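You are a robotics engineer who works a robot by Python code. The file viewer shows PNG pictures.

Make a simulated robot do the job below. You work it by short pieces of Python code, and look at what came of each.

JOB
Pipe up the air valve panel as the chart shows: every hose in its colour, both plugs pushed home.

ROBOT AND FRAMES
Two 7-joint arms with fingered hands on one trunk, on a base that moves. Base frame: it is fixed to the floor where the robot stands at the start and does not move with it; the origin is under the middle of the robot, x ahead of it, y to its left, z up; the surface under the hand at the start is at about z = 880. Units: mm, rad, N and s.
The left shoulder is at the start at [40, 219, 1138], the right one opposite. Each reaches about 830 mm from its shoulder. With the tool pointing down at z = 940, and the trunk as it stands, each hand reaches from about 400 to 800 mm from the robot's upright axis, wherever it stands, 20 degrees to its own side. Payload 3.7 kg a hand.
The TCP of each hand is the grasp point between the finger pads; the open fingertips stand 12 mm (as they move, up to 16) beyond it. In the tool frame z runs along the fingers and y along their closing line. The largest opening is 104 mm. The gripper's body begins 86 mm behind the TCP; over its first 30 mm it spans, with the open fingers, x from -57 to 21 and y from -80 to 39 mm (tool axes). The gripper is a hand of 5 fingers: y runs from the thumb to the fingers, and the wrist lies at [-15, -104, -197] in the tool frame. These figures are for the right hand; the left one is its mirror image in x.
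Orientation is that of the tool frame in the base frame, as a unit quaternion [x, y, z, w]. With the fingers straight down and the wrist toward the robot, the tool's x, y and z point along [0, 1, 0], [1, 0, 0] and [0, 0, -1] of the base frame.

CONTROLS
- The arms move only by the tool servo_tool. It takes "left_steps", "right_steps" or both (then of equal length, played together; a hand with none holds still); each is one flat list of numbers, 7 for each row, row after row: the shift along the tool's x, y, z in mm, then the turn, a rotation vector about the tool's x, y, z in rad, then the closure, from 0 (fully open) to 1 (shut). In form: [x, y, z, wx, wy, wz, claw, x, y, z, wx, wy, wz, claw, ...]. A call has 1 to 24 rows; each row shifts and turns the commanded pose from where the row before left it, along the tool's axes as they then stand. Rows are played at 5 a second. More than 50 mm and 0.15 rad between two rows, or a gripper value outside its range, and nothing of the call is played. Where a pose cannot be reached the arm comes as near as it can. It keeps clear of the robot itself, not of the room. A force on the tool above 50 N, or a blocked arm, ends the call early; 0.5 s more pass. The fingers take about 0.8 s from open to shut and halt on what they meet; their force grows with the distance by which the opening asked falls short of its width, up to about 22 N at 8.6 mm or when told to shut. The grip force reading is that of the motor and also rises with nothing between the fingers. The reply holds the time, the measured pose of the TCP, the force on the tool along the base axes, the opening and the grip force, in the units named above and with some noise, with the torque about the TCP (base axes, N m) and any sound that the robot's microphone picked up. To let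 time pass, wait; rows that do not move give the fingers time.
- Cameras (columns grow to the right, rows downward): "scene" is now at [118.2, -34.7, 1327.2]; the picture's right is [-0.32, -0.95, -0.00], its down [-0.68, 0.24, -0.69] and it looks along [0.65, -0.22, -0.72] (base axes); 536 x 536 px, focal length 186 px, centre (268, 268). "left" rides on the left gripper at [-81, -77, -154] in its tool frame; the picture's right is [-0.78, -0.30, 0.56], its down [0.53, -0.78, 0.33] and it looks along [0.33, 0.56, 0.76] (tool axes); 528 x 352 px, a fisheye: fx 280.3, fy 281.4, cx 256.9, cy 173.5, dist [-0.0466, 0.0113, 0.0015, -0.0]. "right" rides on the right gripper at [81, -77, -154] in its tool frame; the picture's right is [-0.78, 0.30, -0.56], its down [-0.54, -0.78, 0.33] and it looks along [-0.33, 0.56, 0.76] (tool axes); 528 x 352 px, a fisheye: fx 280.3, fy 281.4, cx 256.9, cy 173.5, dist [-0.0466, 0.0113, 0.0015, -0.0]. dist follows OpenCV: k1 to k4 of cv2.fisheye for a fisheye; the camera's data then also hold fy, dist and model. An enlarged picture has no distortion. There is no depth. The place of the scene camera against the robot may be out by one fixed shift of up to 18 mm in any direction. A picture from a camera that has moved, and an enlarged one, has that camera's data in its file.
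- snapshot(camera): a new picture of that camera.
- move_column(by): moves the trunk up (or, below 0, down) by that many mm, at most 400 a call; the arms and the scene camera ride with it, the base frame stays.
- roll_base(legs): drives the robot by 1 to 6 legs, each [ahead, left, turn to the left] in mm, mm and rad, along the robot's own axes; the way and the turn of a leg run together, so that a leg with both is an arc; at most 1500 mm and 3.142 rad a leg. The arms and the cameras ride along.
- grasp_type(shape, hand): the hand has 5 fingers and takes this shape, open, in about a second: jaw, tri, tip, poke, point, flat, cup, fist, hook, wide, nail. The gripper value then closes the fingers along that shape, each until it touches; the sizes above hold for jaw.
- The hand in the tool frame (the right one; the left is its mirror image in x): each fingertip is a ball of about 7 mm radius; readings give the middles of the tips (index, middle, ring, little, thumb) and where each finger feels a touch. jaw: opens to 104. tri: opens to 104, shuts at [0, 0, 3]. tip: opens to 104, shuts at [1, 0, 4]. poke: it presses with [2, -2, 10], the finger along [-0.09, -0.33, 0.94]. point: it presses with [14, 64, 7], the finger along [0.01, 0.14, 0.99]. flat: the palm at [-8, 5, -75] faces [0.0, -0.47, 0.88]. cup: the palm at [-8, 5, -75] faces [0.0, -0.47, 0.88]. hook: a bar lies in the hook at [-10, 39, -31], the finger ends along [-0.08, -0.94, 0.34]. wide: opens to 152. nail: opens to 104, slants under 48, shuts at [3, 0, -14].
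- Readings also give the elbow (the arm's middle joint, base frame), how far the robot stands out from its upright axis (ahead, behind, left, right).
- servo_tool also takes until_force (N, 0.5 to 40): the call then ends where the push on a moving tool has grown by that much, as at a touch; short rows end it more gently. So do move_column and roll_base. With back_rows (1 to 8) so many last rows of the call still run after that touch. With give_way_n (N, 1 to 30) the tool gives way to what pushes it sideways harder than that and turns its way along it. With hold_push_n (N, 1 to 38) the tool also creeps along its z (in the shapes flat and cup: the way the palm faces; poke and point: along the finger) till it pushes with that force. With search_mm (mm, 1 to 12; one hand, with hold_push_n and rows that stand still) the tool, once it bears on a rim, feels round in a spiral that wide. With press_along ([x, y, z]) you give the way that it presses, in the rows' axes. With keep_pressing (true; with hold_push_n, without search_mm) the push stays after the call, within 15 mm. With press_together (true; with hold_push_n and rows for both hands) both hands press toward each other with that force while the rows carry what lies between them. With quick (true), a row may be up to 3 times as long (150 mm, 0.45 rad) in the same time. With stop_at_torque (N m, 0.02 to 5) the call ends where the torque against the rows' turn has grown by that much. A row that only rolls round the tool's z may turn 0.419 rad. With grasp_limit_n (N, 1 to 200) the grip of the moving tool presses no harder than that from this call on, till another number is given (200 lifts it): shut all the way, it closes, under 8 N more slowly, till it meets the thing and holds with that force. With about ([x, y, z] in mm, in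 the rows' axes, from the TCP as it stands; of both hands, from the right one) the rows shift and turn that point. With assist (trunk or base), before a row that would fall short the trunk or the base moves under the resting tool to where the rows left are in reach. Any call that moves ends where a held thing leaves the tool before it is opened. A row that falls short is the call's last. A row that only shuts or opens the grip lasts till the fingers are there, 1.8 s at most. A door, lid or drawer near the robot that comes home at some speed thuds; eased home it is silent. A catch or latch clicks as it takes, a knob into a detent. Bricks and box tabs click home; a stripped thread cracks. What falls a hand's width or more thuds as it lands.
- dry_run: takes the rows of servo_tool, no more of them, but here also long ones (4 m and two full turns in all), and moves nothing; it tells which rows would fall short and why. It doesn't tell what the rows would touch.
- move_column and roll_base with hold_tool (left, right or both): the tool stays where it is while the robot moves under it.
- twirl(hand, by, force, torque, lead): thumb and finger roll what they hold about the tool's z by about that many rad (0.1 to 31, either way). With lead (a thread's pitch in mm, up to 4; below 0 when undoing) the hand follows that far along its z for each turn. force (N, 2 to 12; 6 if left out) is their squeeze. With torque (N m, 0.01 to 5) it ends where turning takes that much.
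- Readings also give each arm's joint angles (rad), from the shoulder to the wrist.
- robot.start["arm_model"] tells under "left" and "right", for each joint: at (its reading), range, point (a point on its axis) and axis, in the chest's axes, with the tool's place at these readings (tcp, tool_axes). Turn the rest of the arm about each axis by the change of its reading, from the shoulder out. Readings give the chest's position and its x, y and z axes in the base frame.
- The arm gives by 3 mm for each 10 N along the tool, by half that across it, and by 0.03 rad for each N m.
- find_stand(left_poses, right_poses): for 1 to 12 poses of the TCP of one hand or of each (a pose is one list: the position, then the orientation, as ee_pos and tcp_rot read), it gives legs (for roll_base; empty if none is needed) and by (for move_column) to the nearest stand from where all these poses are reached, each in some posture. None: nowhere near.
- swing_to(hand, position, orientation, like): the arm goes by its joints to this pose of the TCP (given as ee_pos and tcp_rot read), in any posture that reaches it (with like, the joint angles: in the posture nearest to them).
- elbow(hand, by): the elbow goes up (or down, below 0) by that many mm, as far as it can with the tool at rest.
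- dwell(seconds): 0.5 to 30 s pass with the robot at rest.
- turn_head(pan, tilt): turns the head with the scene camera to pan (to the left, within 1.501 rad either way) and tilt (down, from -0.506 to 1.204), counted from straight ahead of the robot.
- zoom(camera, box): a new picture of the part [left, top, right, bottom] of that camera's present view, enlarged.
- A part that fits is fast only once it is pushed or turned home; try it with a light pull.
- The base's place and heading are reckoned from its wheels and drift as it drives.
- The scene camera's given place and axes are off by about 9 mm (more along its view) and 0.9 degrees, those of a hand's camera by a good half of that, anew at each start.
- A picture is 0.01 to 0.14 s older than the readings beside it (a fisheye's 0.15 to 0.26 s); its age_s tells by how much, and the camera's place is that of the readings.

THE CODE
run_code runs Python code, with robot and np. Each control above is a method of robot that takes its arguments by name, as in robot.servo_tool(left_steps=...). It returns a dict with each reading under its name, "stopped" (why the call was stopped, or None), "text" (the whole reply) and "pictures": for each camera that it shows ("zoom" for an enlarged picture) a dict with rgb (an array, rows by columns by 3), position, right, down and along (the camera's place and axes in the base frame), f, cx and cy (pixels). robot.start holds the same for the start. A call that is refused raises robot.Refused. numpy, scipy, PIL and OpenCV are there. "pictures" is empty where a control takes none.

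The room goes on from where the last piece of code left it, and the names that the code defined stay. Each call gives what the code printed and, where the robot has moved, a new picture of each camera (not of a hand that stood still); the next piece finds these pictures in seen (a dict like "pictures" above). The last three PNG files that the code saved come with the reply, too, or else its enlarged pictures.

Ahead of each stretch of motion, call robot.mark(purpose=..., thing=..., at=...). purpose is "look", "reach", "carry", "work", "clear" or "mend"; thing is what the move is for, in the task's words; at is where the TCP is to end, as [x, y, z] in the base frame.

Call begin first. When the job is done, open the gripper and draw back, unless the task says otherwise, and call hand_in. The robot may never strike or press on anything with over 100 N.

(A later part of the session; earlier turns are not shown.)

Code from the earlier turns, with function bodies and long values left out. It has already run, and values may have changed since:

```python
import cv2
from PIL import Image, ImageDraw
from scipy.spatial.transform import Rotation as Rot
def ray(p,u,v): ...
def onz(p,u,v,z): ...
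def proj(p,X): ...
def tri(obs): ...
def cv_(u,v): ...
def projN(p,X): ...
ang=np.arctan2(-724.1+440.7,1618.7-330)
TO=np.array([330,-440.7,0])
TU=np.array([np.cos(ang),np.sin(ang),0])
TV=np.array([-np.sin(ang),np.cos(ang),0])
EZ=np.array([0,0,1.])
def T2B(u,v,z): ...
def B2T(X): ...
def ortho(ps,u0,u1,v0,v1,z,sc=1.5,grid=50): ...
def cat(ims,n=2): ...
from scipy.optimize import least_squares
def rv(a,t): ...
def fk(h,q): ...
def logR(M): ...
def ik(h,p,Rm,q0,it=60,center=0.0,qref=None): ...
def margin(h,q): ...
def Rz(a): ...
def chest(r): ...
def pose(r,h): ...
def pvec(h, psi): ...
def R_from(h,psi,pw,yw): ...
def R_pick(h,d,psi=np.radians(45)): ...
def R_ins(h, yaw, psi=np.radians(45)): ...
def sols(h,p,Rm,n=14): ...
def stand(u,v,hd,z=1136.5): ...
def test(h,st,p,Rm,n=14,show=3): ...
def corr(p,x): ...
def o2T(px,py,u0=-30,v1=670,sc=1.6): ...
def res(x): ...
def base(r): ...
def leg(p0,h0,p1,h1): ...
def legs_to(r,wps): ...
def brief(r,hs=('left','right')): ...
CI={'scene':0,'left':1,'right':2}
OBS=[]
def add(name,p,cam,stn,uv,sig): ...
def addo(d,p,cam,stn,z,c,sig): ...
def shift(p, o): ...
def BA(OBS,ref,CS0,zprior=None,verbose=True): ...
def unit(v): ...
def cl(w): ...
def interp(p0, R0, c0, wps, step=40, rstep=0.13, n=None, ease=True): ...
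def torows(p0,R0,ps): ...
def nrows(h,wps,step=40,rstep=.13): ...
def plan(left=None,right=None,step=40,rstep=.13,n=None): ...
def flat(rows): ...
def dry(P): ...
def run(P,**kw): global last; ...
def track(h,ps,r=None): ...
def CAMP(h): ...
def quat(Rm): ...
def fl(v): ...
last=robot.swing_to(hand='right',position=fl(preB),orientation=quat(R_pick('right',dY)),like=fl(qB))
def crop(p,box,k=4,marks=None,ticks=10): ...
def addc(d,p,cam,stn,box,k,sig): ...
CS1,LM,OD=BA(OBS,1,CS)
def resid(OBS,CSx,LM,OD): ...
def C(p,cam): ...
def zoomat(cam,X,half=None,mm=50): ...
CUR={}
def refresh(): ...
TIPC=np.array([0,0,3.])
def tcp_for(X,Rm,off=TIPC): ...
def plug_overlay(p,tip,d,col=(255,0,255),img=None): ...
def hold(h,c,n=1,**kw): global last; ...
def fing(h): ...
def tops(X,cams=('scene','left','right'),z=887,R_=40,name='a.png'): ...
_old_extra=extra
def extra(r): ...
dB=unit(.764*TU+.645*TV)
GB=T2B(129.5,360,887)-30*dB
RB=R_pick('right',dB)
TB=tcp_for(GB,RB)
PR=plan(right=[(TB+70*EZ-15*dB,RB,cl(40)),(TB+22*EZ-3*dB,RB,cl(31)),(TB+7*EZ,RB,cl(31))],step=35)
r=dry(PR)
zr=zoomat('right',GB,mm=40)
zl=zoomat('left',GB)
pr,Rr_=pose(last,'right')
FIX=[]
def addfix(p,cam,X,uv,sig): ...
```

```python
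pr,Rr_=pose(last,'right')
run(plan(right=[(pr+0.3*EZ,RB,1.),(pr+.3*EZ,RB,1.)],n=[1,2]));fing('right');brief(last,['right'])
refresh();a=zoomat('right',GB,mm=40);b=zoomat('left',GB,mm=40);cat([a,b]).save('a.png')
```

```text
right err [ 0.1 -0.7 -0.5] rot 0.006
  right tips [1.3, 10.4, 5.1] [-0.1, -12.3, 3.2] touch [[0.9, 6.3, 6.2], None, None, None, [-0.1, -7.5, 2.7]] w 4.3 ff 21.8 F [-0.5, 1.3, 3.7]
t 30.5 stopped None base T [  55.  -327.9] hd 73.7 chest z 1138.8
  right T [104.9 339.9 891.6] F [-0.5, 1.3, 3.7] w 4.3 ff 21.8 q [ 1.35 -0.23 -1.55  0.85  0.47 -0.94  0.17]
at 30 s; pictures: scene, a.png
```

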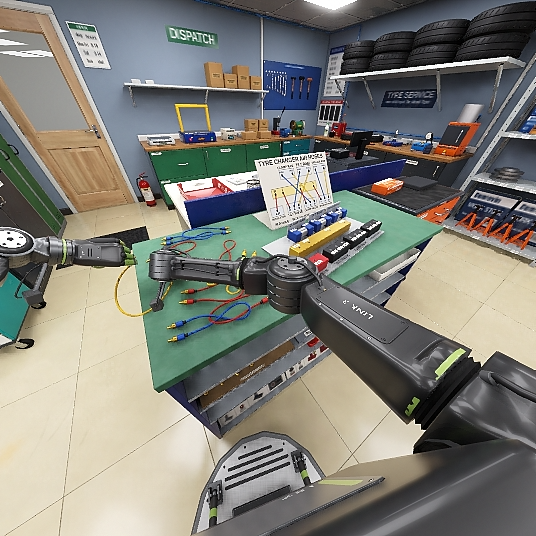

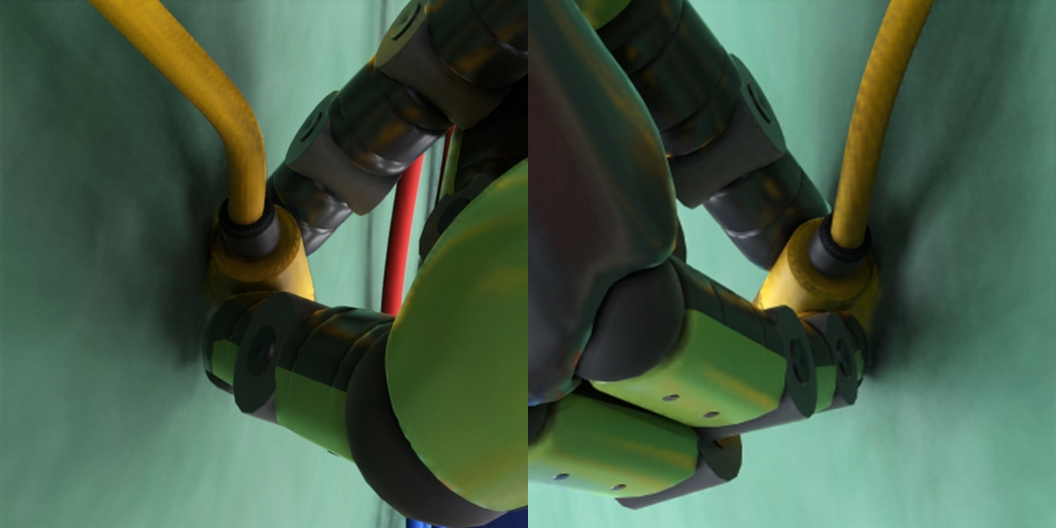

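```python
pa=np.radians(8.5)
PU=np.cos(pa)*TU+np.sin(pa)*TV;PV=np.cross(EZ,PU);pang=ang+pa
PORT={n:X.copy() for n,X in LM.items() if n[0].isupper()}
for k,b in(('B2','B1'),('P3','P2'),('A3','A2')): PORT[k]=PORT[b]+134*PU
PORT['B3']=PORT['B1']+268*PU;PORT['PULL3']=PORT['PULL2']+134*PU;PORT['M3']=PORT['M2']+134*PU
for n,X in PORT.items(): d=X-PORT['AIR'];print(n,'%.1f %.1f'%(d@PU,d@PV),end=' | ')
def R_app(h,frm,psi=np.radians(45)):
    # frm: deg, where the hand comes from: 0 front, + from the right, - from the left (panel frame)
    yaw=pang+np.radians(frm)+(0 if h=='right' else np.pi)
    return R_ins(h,yaw,psi)
print();print(np.array2string(R_app('right',0).T,precision=2),PU)
for hd in (60,70,80):
  for du in (-200,-100):
    st=stand(930+du-(80-hd)*6,-335,hd,1200);print('hd',hd,'du',du)
    for h,n,frm in(('right','B3',0),('left','PULL3',-60)):
        q,e,er=ik(h,st[1].T@(PORT[n]+25*EZ-st[0]),st[1].T@R_app(h,frm),np.array([1.,.3,-1.1,1.5,.3,-1.2,1.5]),center=.1)
        print('  ',h,st[1].T@(PORT[n]-st[0]),np.array2string(q,precision=2),'m %.2f e %.1f'%(margin(h,q),e),fk(h,q)[2][3])
```

```text
A1 131.9 1.0 | A2 264.8 0.9 | AIR 0.0 0.0 | B1 168.5 1.0 | IN 14.7 82.7 | M1 69.9 82.4 | M2 208.8 83.5 | M3 342.8 83.5 | P1 94.3 1.4 | P2 229.5 1.9 | PULL1 167.6 168.1 | PULL2 301.5 168.2 | PULL3 435.5 168.2 | PUSH1 90.2 168.8 | PUSH2 224.0 168.6 | PUSH3 359.4 168.9 | B2 302.5 1.0 | P3 363.5 1.9 | A3 398.8 0.9 | B3 436.5 1.0 | 
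[[ 0.05  0.71  0.71]
 [ 1.   -0.07  0.  ]
 [ 0.05  0.71 -0.71]] [ 1.  -0.1  0. ]
hd 60 du -200
   right [ 600.2  -23.2 -274.2] [ 0.73  0.18 -0.87  1.67 -0.14 -1.49  2.02] m 0.52 e 0.0 [ 258.7 -258.3 -224.4]
   left [ 730.4   81.7 -274.9] [ 1.02  0.01 -0.85  0.97 -0.16 -1.3   2.19] m 0.42 e 0.0 [ 315.6  209.7 -154.3]
hd 60 du -100
   right [ 550.2   63.4 -274.2] [ 0.7  -0.03 -0.98  1.65 -0.3  -1.63  2.09] m 0.37 e 0.0 [ 251.  -192.3 -233.8]
   left [ 680.4  168.3 -274.9] [ 0.81  0.27 -0.72  1.42 -0.14 -1.41  2.07] m 0.60 e 0.0 [ 273.7  292.1 -200.6]
hd 70 du -200
   right [ 566.5  -70.7 -274.2] [ 0.61  0.19 -0.8   1.83 -0.29 -1.66  2.04] m 0.35 e 0.0 [ 229.7 -263.9 -248.6]
   left [ 713.    10.  -274.9] [ 1.01 -0.03 -0.92  1.01 -0.11 -1.25  2.14] m 0.37 e 0.0 [ 313.5  194.1 -156. ]
hd 70 du -100
   right [ 532.3   23.3 -274.2] [ 0.6  -0.05 -0.92  1.74 -0.47 -1.76  2.09] m 0.25 e 0.0 [ 227.4 -187.5 -252.7]
   left [ 678.8  104.  -274.9] [ 0.84  0.23 -0.8   1.41 -0.07 -1.33  2.02] m 0.63 e 0.0 [ 280.9  278.1 -196.5]
hd 80 du -200
   right [ 535.2 -108.9 -274.2] [ 0.5   0.16 -0.72  1.94 -0.46 -1.79  2.03] m 0.22 e 0.0 [ 201.8 -254.9 -269.1]
   left [ 693.5  -54.8 -274.9] [ 1.02 -0.08 -0.99  1.03 -0.04 -1.19  2.09] m 0.32 e 0.0 [ 312.6  179.3 -154.6]
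hd 80 du -100
   right [ 517.9  -10.4 -274.2] [ 0.52 -0.09 -0.86  1.77 -0.63 -1.86  2.09] m 0.15 e 0.0 [ 206.8 -175.  -265.2]
   left [ 676.1   43.7 -274.9] [ 0.88  0.19 -0.87  1.37  0.   -1.24  1.96] m 0.59 e 0.0 [ 289.5  263.6 -189.2]
at 30 s; pictures: none, as the robot has not moved
```

```python
robot.mark(purpose='carry',thing='yellow hose',at=fl(pose(last,'right')[0]+70*EZ))
last=robot.move_column(by=70);print(extra(last));brief(last);fing('left');fing('right')
PSI=np.radians(45)
def turn_path(h,p1,R1,n,spin_hint,c=1.,psi=PSI,start=None,bulge=0):
    p0,R0=start or pose(last,h);pt=pvec(h,psi);a=R0@pt;b=R1@pt
    ax=np.cross(a,b);th=np.arctan2(np.linalg.norm(ax),a@b);ax=unit(ax) if th>1e-4 else EZ
    Rs=(rv(ax,th)@R0).T@R1;sp=logR(Rs)@pt
    sp+=2*np.pi*np.round((spin_hint-sp)/(2*np.pi))
    tot=np.hypot(th,sp)
    n=n or int(np.ceil(max(tot/.135,np.linalg.norm(p1-p0)/42)))
    print('  turn',h,'tilt %.0f spin %.0f rows %d'%(np.degrees(th),np.degrees(sp),n))
    return [(p0+(p1-p0)*t+bulge*np.sin(np.pi*t)*EZ,rv(ax,th*t)@R0@rv(pt,sp*t),c) for t in np.arange(1,n+1)/n]
def B(r,x,y,z):
    p,h=base(r);return p+Rz(h)@np.array([x,y,z])
HD=62
def carryR(h,frm,hd=HD): return Rz(base(last)[1]-(ang+np.radians(hd)))@R_app(h,frm)
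Pp={'left':turn_path('left',B(last,650,140,1070),carryR('left',-60),24,-2.6),'right':turn_path('right',B(last,560,-110,1070),carryR('right',0),24,2.)}
dry(Pp);track('left',Pp['left']);track('right',Pp['right'])
```

```text
[]
t 31.9 stopped None base T [  55.  -327.9] hd 73.7 chest z 1212.2
  left T [ -27.5  376.7 1019.5] F [-0.4, -0.2, 0.0] w 16.0 ff 10.2 q [ 1.15  0.81 -0.92  1.14  1.89 -1.08 -1.94]
  right T [103.8 341.  960.1] F [-0.5, 0.3, -0.2] w 4.7 ff 10.4 q [ 1.35 -0.23 -1.57  0.84  0.48 -0.93  0.18]
  left tips [-1.3, 12.1, 3.3] [-0.1, -12.3, 1.5] touch [[-2.7, 7.1, 4.4], None, None, None, [-1.4, -6.2, 2.8]] w 16.0 ff 10.2 F [-0.4, -0.2, 0.0]
  right tips [1.3, 10.4, 5.1] [1.0, -13.4, 2.9] touch [[0.9, 5.9, 3.8], None, None, None, [0.8, -8.0, 3.2]] w 4.7 ff 10.4 F [-0.5, 0.3, -0.2]
  turn left tilt 90 spin -166 rows 24
  turn right tilt 90 spin 110 rows 24
DRY 24 rows: every row is in reach
left fingertips at the last pose, as now bent (base frame): [[498.0, -126.0, 1070.0], [466.0, -168.0, 1107.0], [455.0, -179.0, 1100.0], [446.0, -187.0, 1095.0], [512.0, -145.0, 1071.0]]
right fingertips at the last pose, as now bent (base frame): [[689.0, -331.0, 1068.0], [684.0, -384.0, 1106.0], [684.0, -401.0, 1099.0], [684.0, -413.0, 1095.0], [666.0, -335.0, 1070.0]]
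  track left end [ 0.84  0.08 -0.48  1.63 -0.28 -1.67  1.74] min margin 0.33 maxerr 0.0
  track right end [ 0.71  0.23 -0.54  2.04 -0.06 -1.78  1.7 ] min margin 0.22 maxerr 0.0
at 32 s; pictures: scene, right, left
```

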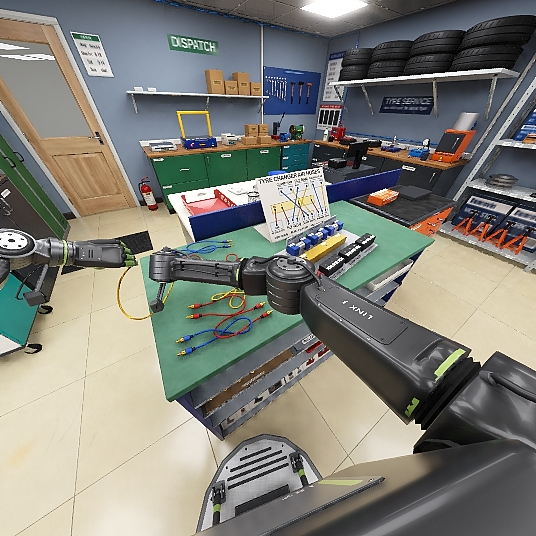

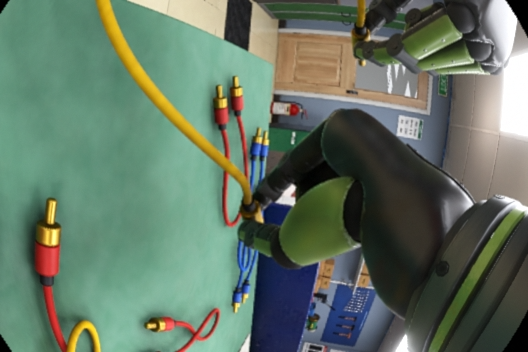

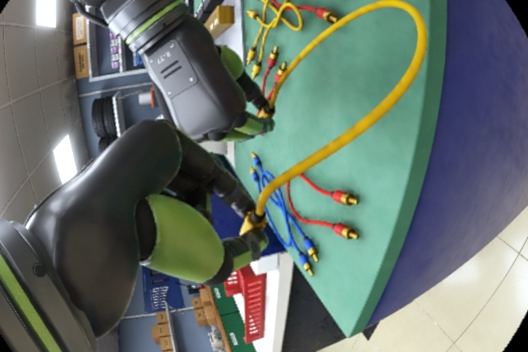

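```python
robot.mark(purpose='carry',thing='yellow hose',at=fl(Pp['right'][-1][0]))
run(Pp);brief(last);fing('left');fing('right')
refresh()
def pin0(h,psi=PSI):
    p,Rm=pose(last,h);return p+Rm@(TIPC+30*pvec(h,psi))
ZZ={}
for h in('left','right'):
    for c in('scene','left','right'):
        X=pin0(h)+15*EZ;u,v=proj(C(CUR[c],c),X);print(h,c,u,v)
        if 0<u<CUR[c]['rgb'].shape[1] and 0<v<CUR[c]['rgb'].shape[0]: ZZ[h,c]=zoomat(c,X,mm=40)
print(list(ZZ));cat(list(ZZ.values()),3).save('a.png')
```

```text
left err [ 0.1 -1.9  2.2] rot 0.007
   right err [ 2.5 -3.   0.8] rot 0.007
t 38.2 stopped None base T [  55.  -327.9] hd 73.7 chest z 1211.2
  left T [ 103.5  333.4 1072.2] F [0.4, -0.1, 0.4] w 11.5 ff 10.2 q [ 0.86  0.12 -0.52  1.65 -0.22 -1.69  1.78]
  right T [ 320.8  176.3 1070.8] F [-0.6, 0.7, -0.3] w 2.7 ff 10.0 q [ 0.73  0.25 -0.56  2.05 -0.04 -1.8   1.73]
  left tips [-0.9, 9.9, 2.7] [-3.4, -11.0, 2.0] touch [[-2.4, 5.5, 3.9], None, None, None, [-3.2, -6.2, 2.7]] w 11.5 ff 10.2 F [0.4, -0.1, 0.4]
  right tips [1.1, 9.2, 5.6] [-0.5, -12.7, 3.2] touch [[0.9, 5.2, 4.3], None, None, None, [1.3, -8.5, 5.0]] w 2.7 ff 10.0 F [-0.6, 0.7, -0.3]
left scene 172.2252479720206 248.19177396576055
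left left 247.74670212527306 232.80267144993581
left right 19.965365355640927 286.76726793491315
right scene 257.481190163283 252.8051906398111
right left 386.68156073842323 518.2990842032536
right right 263.01117489598084 222.01734779764683
[('left', 'scene'), ('left', 'left'), ('left', 'right'), ('right', 'scene'), ('right', 'right')]
at 39 s; pictures: scene, right, left, a.png
```

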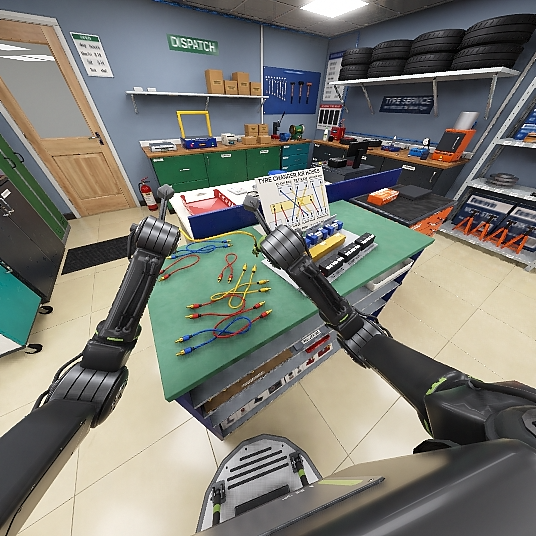

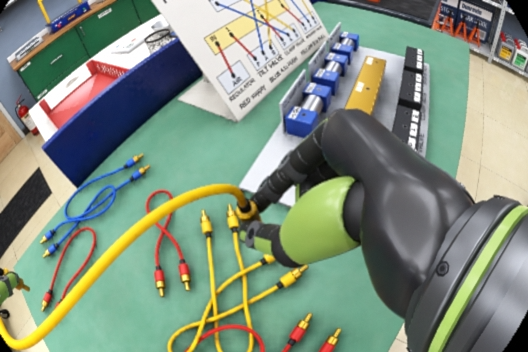

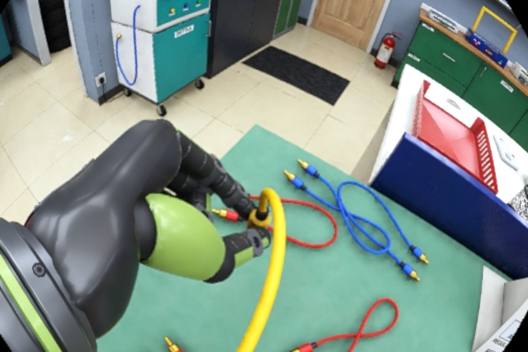

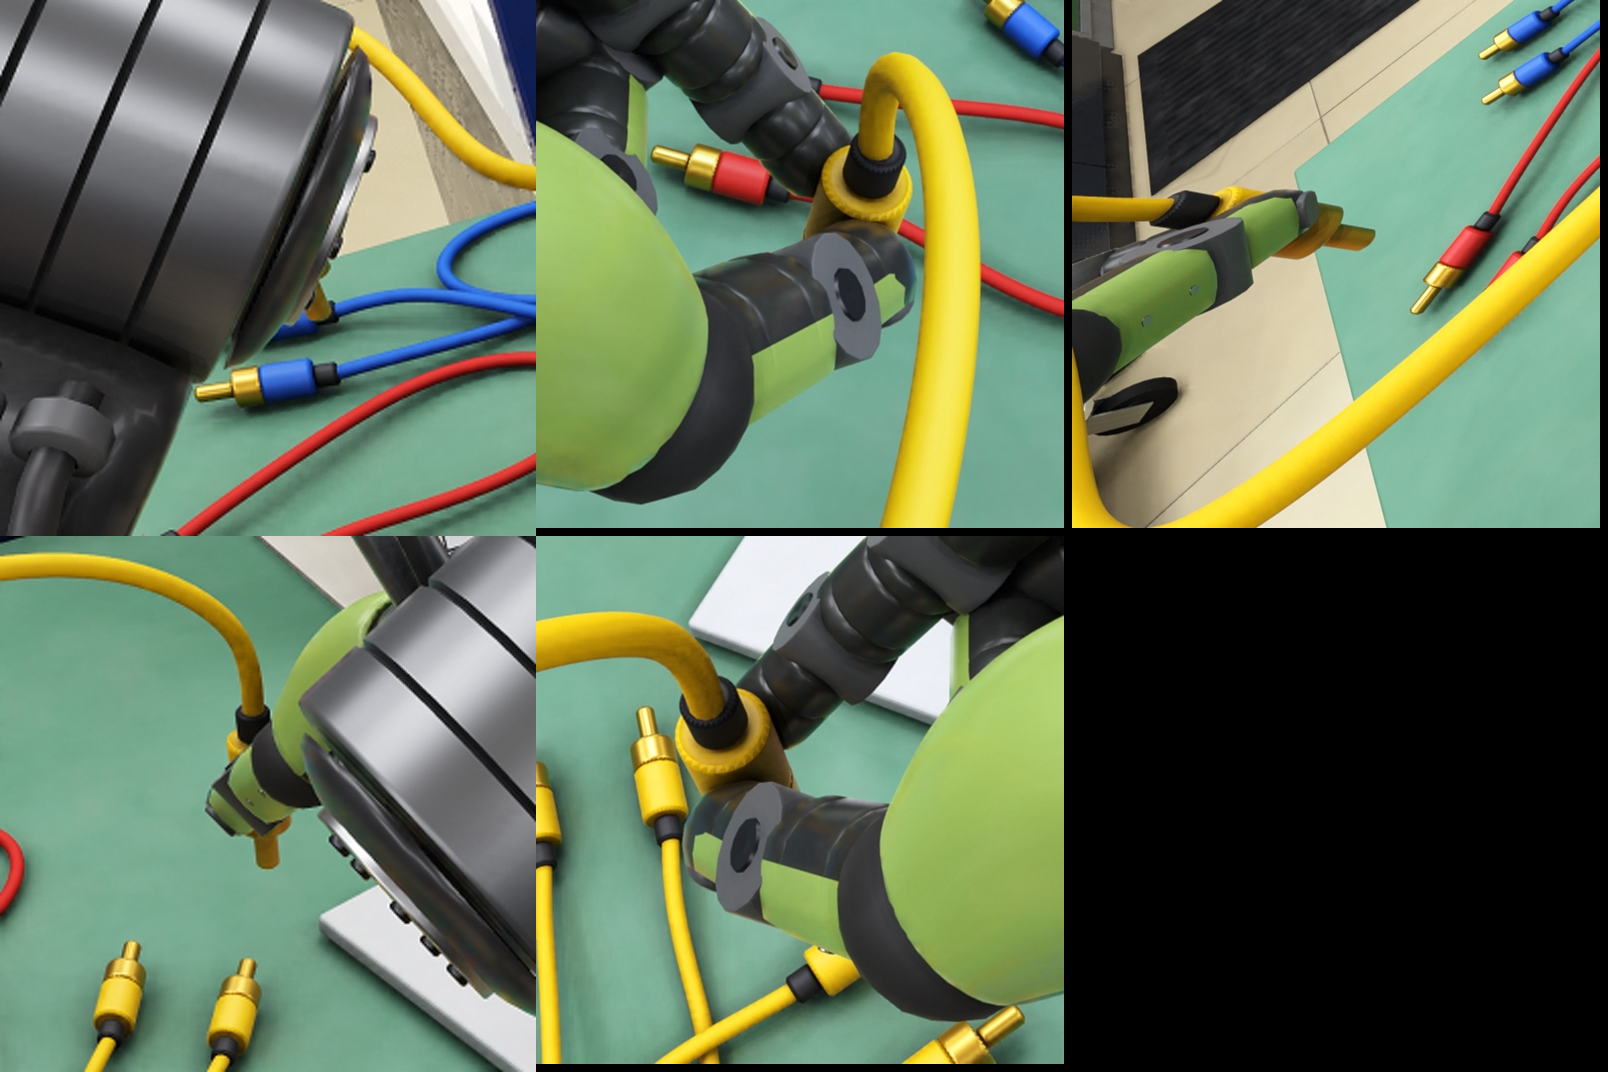

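```python
ZZ0=dict(ZZ);last0=last
print(B2T(last['left_elbow']),B2T(last['right_elbow']))
robot.mark(purpose='carry',thing='yellow hose',at=fl(PORT['B3']+145*EZ))
last=robot.roll_base(legs=legs_to(last,[(610,-340,62)]));print(extra(last));brief(last)
refresh()
cat([zoomat('scene',PORT['A2'],mm=130),zoomat('scene',PORT['PULL2'],mm=130),zoomat('right',PORT['PULL2'],mm=130),zoomat('left',PORT['PULL3'],mm=130)]).save('a.png')
```

```text
[-105.7   19.4 1019.7] [ 402.2 -167.   995.1]
[]
t 42.2 stopped None base T [ 601.9 -347.3] hd 61.2 chest z 1211.1
  left T [ 796.8  293.8 1071.8] F [0.1, 0.8, 0.0] w 7.7 ff 9.8 q [ 0.86  0.12 -0.52  1.65 -0.22 -1.69  1.78]
  right T [ 974.1   95.6 1069.4] F [0.1, 0.0, -0.5] w 5.0 ff 10.0 q [ 0.73  0.25 -0.57  2.05 -0.04 -1.8   1.73]
at 43 s; pictures: scene, right, left, a.png
```

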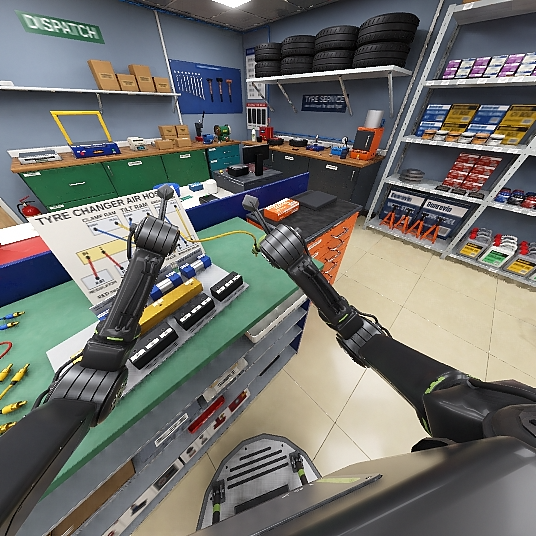

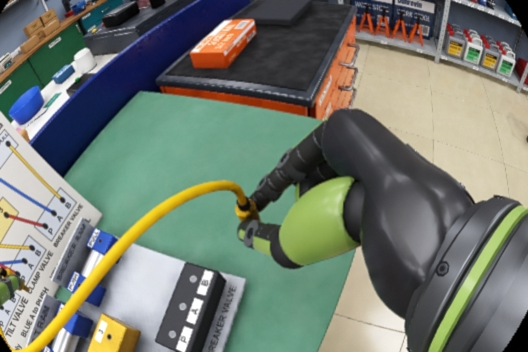

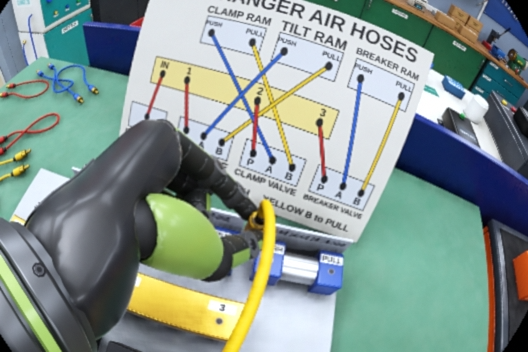

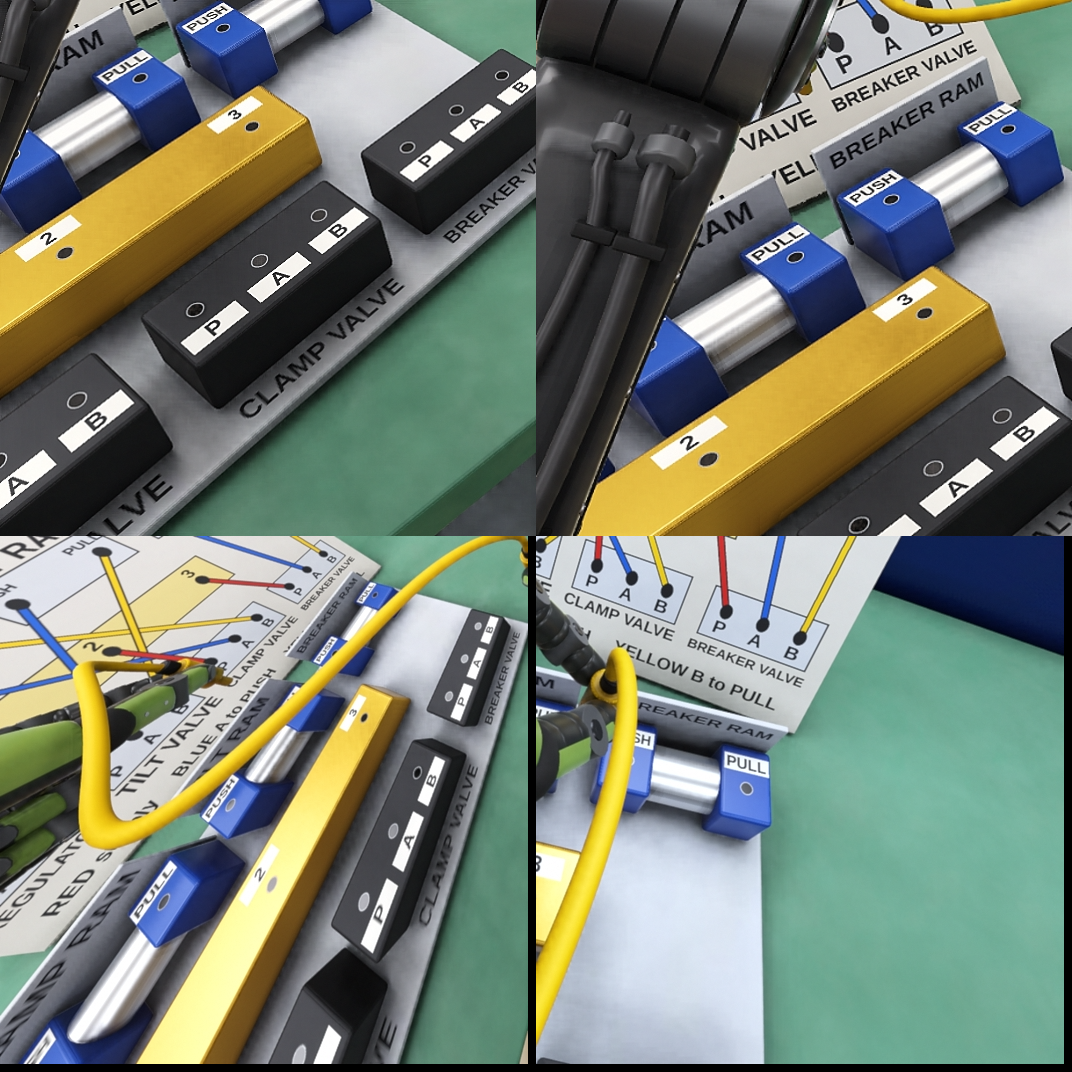

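```python
fing('left');fing('right')
def patch(p,X,r=12,sc=6):
    t=np.arange(-r*sc,r*sc+1)/sc;A,Bv=np.meshgrid(t,-t)
    W=np.array(X)+A[...,None]*PU+Bv[...,None]*PV
    uv=projN(p,W).astype(np.float32)
    return cv2.remap(np.ascontiguousarray(p['rgb']),uv[...,0],uv[...,1],cv2.INTER_CUBIC),W
def findhole(p,X,r=12,sr=7,sc=6):
    im,W=patch(p,X,r,sc);g=cv2.GaussianBlur(im.astype(np.float32),(0,0),1.0)
    n=im.shape[0];c=n//2;th=np.linspace(0,2*np.pi,32,endpoint=False)
    ys,xs=np.mgrid[c-sr*sc:c+sr*sc+1,c-sr*sc:c+sr*sc+1].astype(np.float32)
    def ring(rad): return np.stack([cv2.remap(g,xs+np.float32(rad*sc*np.cos(a)),ys+np.float32(rad*sc*np.sin(a)),cv2.INTER_LINEAR) for a in th])
    o=ring(4.3);best=None
    for rad in(3.05,2.4):
        d=ring(rad)-o;m=np.median(d,0);u=m/(np.linalg.norm(m,axis=-1,keepdims=True)+1e-6)
        e=(d*u).sum(-1);sco=np.mean(np.sqrt(np.clip(e,0,None)),0)**2-.3*np.std(o,0).mean(-1)
        best=sco if best is None else best+sco
    best=cv2.GaussianBlur(best.astype(np.float32),(0,0),1.0)
    iy,ix=np.unravel_index(best.argmax(),best.shape);y,x=int(ys[iy,ix]),int(xs[iy,ix])
    vis=im.copy();cv2.circle(vis,(x,y),int(4.2*sc),(255,0,255),1)
    return W[y,x],best.max(),vis
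def holes(cam,names,guess,sr=7,mm=45,pic=None):
    out=[]
    for n in names:
        X=guess[n]
        z=pic or zoomat(cam,X,mm=mm);pc=C(z,cam);u,v=proj(pc,X)
        if not(5<u<z['rgb'].shape[1]-5 and 5<v<z['rgb'].shape[0]-5):continue
        Xh,sco,vis=findhole(pc,X,r=sr+5,sr=sr)
        im=Image.fromarray(vis).resize((150,150));ImageDraw.Draw(im).text((2,2),'%s %s %.0f'%(cam[0],n,sco),fill='cyan')
        out.append(dict(n=n,cam=cam,z=z,uv=proj(pc,Xh),X=Xh,sco=sco,im=im))
    return out
for n in PORT: PORT[n][2]=926
H=holes('scene',['A1','B1','P2','A2','B2','P3','A3','B3','M2','M3','PULL2','PUSH3','PULL3'],PORT,sr=14)+holes('right',['P2','A2','B2','P3','A3','B3','M2','M3','PULL1','PUSH2','PULL3'],PORT,sr=14)+holes('left',['M3','PULL3'],PORT,sr=14)
cat([h['im'] for h in H],7).save('a.png')
for h in H: d=h['X']-PORT[h['n']];print(h['cam'],h['n'],'%.1f %.1f'%(d@PU,d@PV))
```

```text
left tips [-1.0, 11.2, 5.0] [1.1, -11.0, 2.7] touch [[-1.2, 6.2, 5.0], None, None, None, [0.0, -6.5, 4.2]] w 7.7 ff 9.8 F [0.1, 0.8, 0.0]
  right tips [2.7, 8.9, 4.2] [1.0, -13.2, 2.9] touch [[1.3, 4.2, 5.4], None, None, None, [2.7, -8.2, 4.2]] w 5.0 ff 10.0 F [0.1, 0.0, -0.5]
scene A1 -2.8 10.5
scene B1 -2.3 -6.8
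scene P2 -2.0 -5.3
scene A2 0.3 -5.0
scene B2 -0.5 -6.8
scene P3 -0.3 -5.3
scene A3 1.8 10.5
scene B3 1.2 10.3
scene M2 -1.3 10.7
scene M3 -4.3 -14.0
scene PULL2 2.2 12.0
scene PUSH3 1.3 11.2
scene PULL3 3.5 11.8
right P3 -6.0 -2.7
right A3 -3.7 -2.2
right B3 -4.2 -3.8
right M3 -8.5 -3.2
right PUSH2 10.7 5.3
right PULL3 9.0 -13.2
left M3 -14.0 -12.8
left PULL3 1.7 10.5
at 43 s; pictures: a.png
```

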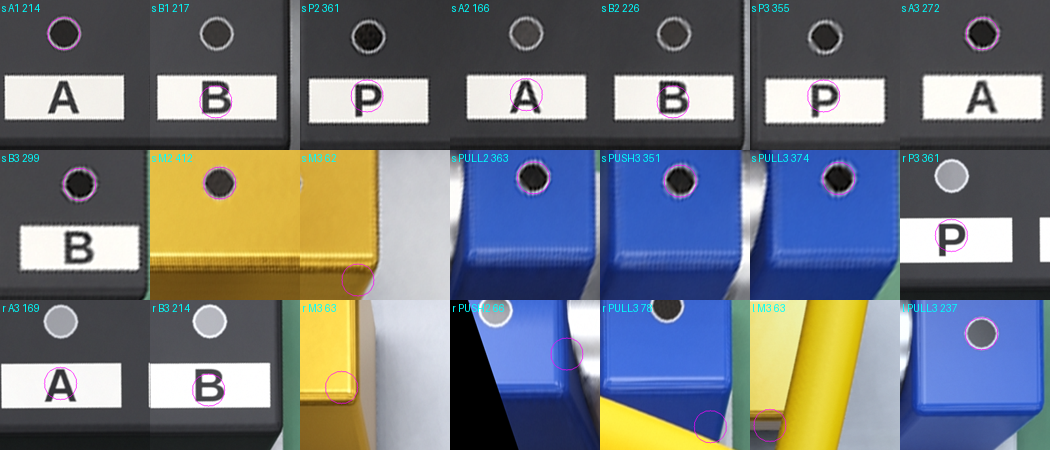

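```python
def findhole(p,X,r=12,sr=7,sc=6):
    im,W=patch(p,X,r+1,sc);g=cv2.GaussianBlur(im.astype(np.float32),(0,0),.8)
    n=im.shape[0];c=n//2;th=np.linspace(0,2*np.pi,40,endpoint=False)
    ys,xs=np.mgrid[c-sr*sc:c+sr*sc+1,c-sr*sc:c+sr*sc+1].astype(np.float32)
    def ring(rad): return np.stack([cv2.remap(g,xs+np.float32(rad*sc*np.cos(a)),ys+np.float32(rad*sc*np.sin(a)),cv2.INTER_LINEAR) for a in th])
    o=ring(5.0);m_=ring(3.9);i_=ring(2.8);best=0
    for d in(m_-o,m_-i_):
        m=np.median(d,0);u=m/(np.linalg.norm(m,axis=-1,keepdims=True)+1e-6)
        e=(d*u).sum(-1);best=best+np.clip(np.mean(e,0)-1.0*np.std(e,0),0,None)
    best=best-1.5*np.median(np.abs(o-np.median(o,0)).sum(-1),0)-1.0*np.median(np.abs(i_-np.median(i_,0)).sum(-1),0)
    best=cv2.GaussianBlur(best.astype(np.float32),(0,0),1.0)
    iy,ix=np.unravel_index(best.argmax(),best.shape);y,x=int(ys[iy,ix]),int(xs[iy,ix])
    vis=im.copy();cv2.circle(vis,(x,y),int(5*sc),(255,0,255),1)
    return W[y,x],best.max(),vis
PORT['M3']=PORT['M3']-21*PU
G={n:X+11*PV for n,X in PORT.items()}
H=holes('scene',['A1','B1','P2','A2','B2','P3','A3','B3','M2','M3','PULL2','PUSH3','PULL3'],G,sr=6)+holes('right',['P3','A3','B3','M3','PUSH2','PULL3'],{n:X+3*PV-4*PU for n,X in G.items()},sr=7)+holes('left',['M3','PULL3'],G,sr=7)
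cat([h['im'] for h in H],7).save('a.png')
for h in H: d=h['X']-PORT[h['n']];print(h['cam'],h['n'],'%.1f %.1f'%(d@PU,d@PV))
```

```text
scene A1 -2.8 10.5
scene B1 -2.2 10.5
scene P2 -1.7 9.7
scene A2 0.3 10.5
scene B2 -0.3 10.3
scene P3 0.0 9.7
scene A3 1.8 10.5
scene B3 1.2 10.3
scene M2 -1.3 10.7
scene M3 -1.8 10.5
scene PULL2 2.0 12.0
scene PUSH3 1.3 11.3
scene PULL3 3.7 11.8
right P3 -6.0 12.3
right A3 -3.5 13.7
right B3 -3.8 13.7
right M3 -8.7 14.2
right PUSH2 -7.5 16.3
right PULL3 -2.0 17.3
left M3 -3.5 8.2
left PULL3 1.7 10.5
at 43 s; pictures: a.png
```

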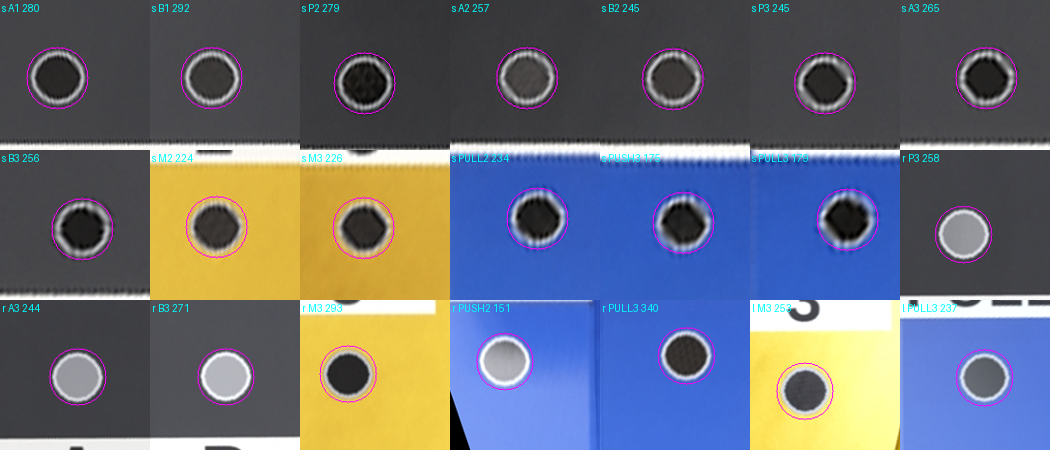

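```python
def addH(H,stn):
    for h in H: add(h['n'],h['z'],h['cam'],stn,h['uv'],max(.5,h['z']['f']*(.0008 if h['cam']=='scene' else .0018)))
addH(H,2)
def BA(OBS,ref,CS0,verbose=True,wshift=0):
    names=sorted({o[0] for o in OBS});stns=sorted({o[3] for o in OBS})
    X0=[]
    for n in names:
        o=[o for o in OBS if o[0]==n][-1];X0.append(onz(corr(o[1],CS0[o[2]]),*o[4],887 if n[0] in 'tc' else 926))
    ni={n:i for i,n in enumerate(names)};si={n:i for i,n in enumerate(stns)};k0=23+3*len(stns)
    def pack(ps):
        M=np.array([np.c_[p['right'],p['down'],p['along']] for p in ps]);U_,_,Vt=np.linalg.svd(M)
        return dict(M=U_@Vt,pos=np.array([p['position'] for p in ps],float),f=np.array([[p['f'],p.get('fy',p['f'])] for p in ps]),c=np.array([[p['cx'],p['cy']] for p in ps]),fe=np.array([p.get('model')=='fisheye' for p in ps]))
    def prj(K,ci,cs,X,ws):
        M=K['M'];pos=K['pos']+np.einsum('nij,nj->ni',M,cs[ci,:3])+(ci==0)[:,None]*ws;M=M@Rot.from_rotvec(cs[:,3:]).as_matrix()[ci]
        c=np.einsum('nji,nj->ni',M,X-pos);r=np.hypot(c[:,0],c[:,1])+1e-9;th=np.arctan2(r,c[:,2])
        td=np.where(K['fe'],th*(1-.0466*th**2+.0113*th**4+.0015*th**6),r/c[:,2])
        return K['c']+K['f']*(td/r)[:,None]*c[:,:2]
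    K=pack([o[1] for o in OBS]);ci=np.array([o[2] for o in OBS]);idx=np.array([ni[o[0]] for o in OBS]);st=np.array([si[o[3]] for o in OBS]);UV=np.array([o[4] for o in OBS]);SGM=np.array([o[5] for o in OBS])[:,None]
    KF=pack([o[0] for o in FIX]);cf=np.array([o[1] for o in FIX]);XF=np.array([o[2] for o in FIX]);UF=np.array([o[3] for o in FIX]);SF=np.array([o[4] for o in FIX])[:,None]
    ist=np.array([n[0]=='t' for n in names]);ish=np.array([n[0].isupper() for n in names])
    def res(x):
        cs=x[:18].reshape(3,6);od=x[23:k0].reshape(-1,3);X=x[k0:].reshape(-1,3);ws=x[20:23]
        o_=od[st];d=X[idx]-TO-np.c_[o_[:,:2],np.zeros(len(st))];cs_,sn=np.cos(-o_[:,2]),np.sin(-o_[:,2])
        Xl=np.c_[cs_*d[:,0]-sn*d[:,1],sn*d[:,0]+cs_*d[:,1],d[:,2]]+TO
        o=[((prj(K,ci,cs,Xl,ws)-UV)/SGM).ravel(),((prj(KF,cf,cs,XF,ws)-UF)/SF).ravel()]
        for k in range(3): o.append(cs[k,:3]/(9 if k==0 else 4));o.append(cs[k,3:]/(0.012 if k==0 else .007))
        for s_ in stns: o.append(od[si[s_]]/(np.array([.01,.01,1e-5]) if s_==ref else np.array([100,100,.1])))
        o.append((X[ist,2]-x[18])/.5);o.append((X[ish,2]-x[19])/.3);o.append([(x[18]-887)/.7]);o.append(ws/(wshift or .01))
        return np.concatenate(o)
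    x0=np.r_[CS0.ravel(),887,926,np.zeros(3),np.zeros(3*len(stns)),np.ravel(X0)]
    so=least_squares(res,x0,x_scale=np.r_[[1,1,1,.002,.002,.002]*3,1,1,1,1,1,[1,1,.002]*len(stns),np.ones(3*len(names))],loss='soft_l1',f_scale=1.5,max_nfev=60)
    x=so.x;X=x[k0:].reshape(-1,3)
    if verbose: print('cost %.1f rms %.2f'%(so.cost,np.sqrt(np.mean(so.fun**2))),'ztip %.1f zhole %.1f'%(x[18],x[19]),'ws',x[20:23]);print(np.array2string(x[:18].reshape(3,6),precision=4))
    return x[:18].reshape(3,6),{n:X[i] for n,i in ni.items()},dict(zip(stns,x[23:k0].reshape(-1,3)))
FIX=[(a,b,c,d,10) for a,b,c,d,e in FIX]
_=BA(OBS,2,CS1,wshift=10)
CS2,LM2,OD2=BA(OBS,2,CS1)
resid(OBS,CS2,LM2,OD2)
for p,c,X,uv,sg in FIX: print(proj(corr(p,CS2[c]),X)-uv)
```

```text
cost 87.0 rms 0.73 ztip 890.4 zhole 932.4 ws [-5.8  0.5 -5.3]
[[-0.6493 10.9784 -1.4133  0.0044  0.0178 -0.0032]
 [ 3.8796 -2.3254  0.9808 -0.0171  0.0034  0.0076]
 [-1.1446  6.7184 -4.9722 -0.0039  0.0024 -0.0088]]
cost 146.5 rms 0.97 ztip 890.4 zhole 931.7 ws [-0. -0.  0.]
[[-5.8963 17.4939  0.0103  0.0037  0.02   -0.0015]
 [ 4.9423 -1.941   2.4884 -0.016   0.0007  0.0068]
 [-0.6314  7.763  -3.7269 -0.0008 -0.0005 -0.0072]]
0 0 186 17 mean [0.6 0.2] rms 0.62
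1 0 280 11 mean [-0.7  0.3] rms 0.72
2 0 280 13 mean [-0.2 -0.7] rms 0.84
0 1 186 17 mean [-0.3 -0. ] rms 0.34
1 1 280 12 mean [ 0.3 -0. ] rms 0.79
2 1 280 1 mean [ 1.5 -0.7] rms 1.13
0 0 1106 13 mean [ 0.5 -0. ] rms 0.91
2 0 728 6 mean [-1.1 -3.3] rms 2.78
0 1 1106 14 mean [-0.4 -0.3] rms 0.61
2 1 812 7 mean [0.3 2.6] rms 2.00
1 1 280 16 mean [0.3 0. ] rms 0.67
2 1 280 16 mean [0.1 0.3] rms 0.59
0 2 2263 13 mean [-0.2  0.4] rms 0.68
2 2 1241 1 mean [ 0.3 -0.7] rms 0.54
2 2 1329 1 mean [ 0.7 -0.4] rms 0.59
2 2 1569 1 mean [ 1.  -0.8] rms 0.93
2 2 1112 1 mean [ 0.3 -0.7] rms 0.55
2 2 815 1 mean [-0.5 -0.2] rms 0.39
2 2 1556 1 mean [3.2 1.3] rms 2.43
1 2 1272 1 mean [ 0. -1.] rms 0.70
1 2 1617 1 mean [ 0.6 -0.7] rms 0.64
[ -2.1 -13.9]
[3.8 6.3]
[ -8.4 -12. ]
at 43 s; pictures: none, as the robot has not moved
```

```python
import inspect
def BA(OBS,ref,CS0,verbose=True,wshift=10,zh=None):
    names=sorted({o[0] for o in OBS});stns=sorted({o[3] for o in OBS})
    X0=[]
    for n in names:
        o=[o for o in OBS if o[0]==n][-1];X0.append(onz(corr(o[1],CS0[o[2]]),*o[4],887 if n[0] in 'tc' else (1040 if n[0]=='h' else 926)))
    ni={n:i for i,n in enumerate(names)};si={n:i for i,n in enumerate(stns)};k0=23+3*len(stns)
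    def pack(ps):
        M=np.array([np.c_[p['right'],p['down'],p['along']] for p in ps]);U_,_,Vt=np.linalg.svd(M)
        return dict(M=U_@Vt,pos=np.array([p['position'] for p in ps],float),f=np.array([[p['f'],p.get('fy',p['f'])] for p in ps]),c=np.array([[p['cx'],p['cy']] for p in ps]),fe=np.array([p.get('model')=='fisheye' for p in ps]))
    def prj(K,ci,cs,X,ws):
        M=K['M'];pos=K['pos']+np.einsum('nij,nj->ni',M,cs[ci,:3])+(ci==0)[:,None]*ws;M=M@Rot.from_rotvec(cs[:,3:]).as_matrix()[ci]
        c=np.einsum('nji,nj->ni',M,X-pos);r=np.hypot(c[:,0],c[:,1])+1e-9;th=np.arctan2(r,c[:,2])
        td=np.where(K['fe'],th*(1-.0466*th**2+.0113*th**4+.0015*th**6),r/c[:,2])
        return K['c']+K['f']*(td/r)[:,None]*c[:,:2]
    K=pack([o[1] for o in OBS]);ci=np.array([o[2] for o in OBS]);idx=np.array([ni[o[0]] for o in OBS]);st=np.array([si[o[3]] for o in OBS]);UV=np.array([o[4] for o in OBS]);SGM=np.array([o[5] for o in OBS])[:,None]
    KF=pack([o[0] for o in FIX]);cf=np.array([o[1] for o in FIX]);XF=np.array([o[2] for o in FIX]);UF=np.array([o[3] for o in FIX]);SF=np.array([o[4] for o in FIX])[:,None]
    ist=np.array([n[0]=='t' for n in names]);ish=np.array([n[0].isupper() for n in names])
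    rob=lambda e:np.sign(e)*np.sqrt(2*2.25*(np.sqrt(1+e*e/2.25)-1))
    def res(x):
        cs=x[:18].reshape(3,6);od=x[23:k0].reshape(-1,3);X=x[k0:].reshape(-1,3);ws=x[20:23]
        o_=od[st];d=X[idx]-TO-np.c_[o_[:,:2],np.zeros(len(st))];cs_,sn=np.cos(-o_[:,2]),np.sin(-o_[:,2])
        Xl=np.c_[cs_*d[:,0]-sn*d[:,1],sn*d[:,0]+cs_*d[:,1],d[:,2]]+TO
        o=[rob((prj(K,ci,cs,Xl,ws)-UV)/SGM).ravel(),((prj(KF,cf,cs,XF,ws)-UF)/SF).ravel()]
        for k in range(3): o.append(cs[k,:3]/(9 if k==0 else 4));o.append(cs[k,3:]/(0.012 if k==0 else .007))
        for s_ in stns: o.append(od[si[s_]]/(np.array([.01,.01,1e-5]) if s_==ref else np.array([100,100,.1])))
        o.append((X[ist,2]-x[18])/.5);o.append((X[ish,2]-x[19])/.3);o.append([(x[18]-887.2)/.3,(x[19]-(zh or 928))/(.3 if zh else 20)]);o.append(ws/(wshift or .01))
        return np.concatenate(o)
    x0=np.r_[CS0.ravel(),887,926,np.zeros(3),np.zeros(3*len(stns)),np.ravel(X0)]
    so=least_squares(res,x0,x_scale=np.r_[[1,1,1,.002,.002,.002]*3,1,1,1,1,1,[1,1,.002]*len(stns),np.ones(3*len(names))],max_nfev=60)
    x=so.x;X=x[k0:].reshape(-1,3)
    if verbose: print('cost %.1f rms %.2f'%(so.cost,np.sqrt(np.mean(so.fun**2))),'ztip %.1f zhole %.1f'%(x[18],x[19]),'ws',x[20:23]);print(np.array2string(x[:18].reshape(3,6),precision=4))
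    return x[:18].reshape(3,6),{n:X[i] for n,i in ni.items()},dict(zip(stns,x[23:k0].reshape(-1,3))),x[20:23]
CS1,LM,OD,WS=BA(OBS,2,CS1)
def C(p,cam):
    q=corr(p,CS1[CI[cam]])
    if cam=='scene': q['position']=q['position']+WS
    return q
for p,c,X,uv,sg in FIX: print(proj(corr(p,CS1[c]),X)-uv)
PORT={n:X.copy() for n,X in LM.items() if n[0].isupper()}
e=unit(PORT['B3']-PORT['AIR']);pang=np.arctan2(e[1],e[0]);PU=np.array([np.cos(pang),np.sin(pang),0]);PV=np.cross(EZ,PU)
for n,X in PORT.items(): d=X-PORT['AIR'];print(n,'%.1f %.1f'%(d@PU,d@PV),end=' | ')
ims=[]
for (h,c),z in ZZ0.items():
    p,Rm=pose(last0,h);ims.append(plug_overlay(C(z,c),p+Rm@(TIPC+30*pvec(h,PSI)),Rm@pvec(h,PSI)))
cat(ims,3).save('a.png')
```

```text
cost 107.0 rms 0.73 ztip 888.3 zhole 930.6 ws [-5.9  1.2 -7.7]
[[-0.8257 10.0833 -1.3569  0.0042  0.0183 -0.0016]
 [ 5.47   -2.1583  2.8626 -0.0167  0.0024  0.0088]
 [-2.3851  6.7494 -3.0932 -0.0045  0.0028 -0.0092]]
[  4.4 -11.9]
[11.   9.7]
[-14.4 -12.6]
A1 129.6 -0.1 | A2 264.2 -0.3 | A3 398.9 0.1 | AIR 0.0 0.0 | B1 166.5 -0.3 | B2 301.1 -0.4 | B3 435.8 0.0 | IN 15.2 82.0 | M1 70.4 81.8 | M2 207.7 81.9 | M3 319.4 81.8 | P1 93.4 0.4 | P2 227.4 -0.0 | P3 361.9 0.1 | PULL1 168.7 166.9 | PULL2 302.9 166.5 | PULL3 438.2 166.3 | PUSH1 91.1 167.7 | PUSH2 225.8 167.0 | PUSH3 359.9 166.6 |
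at 43 s; pictures: a.png
```

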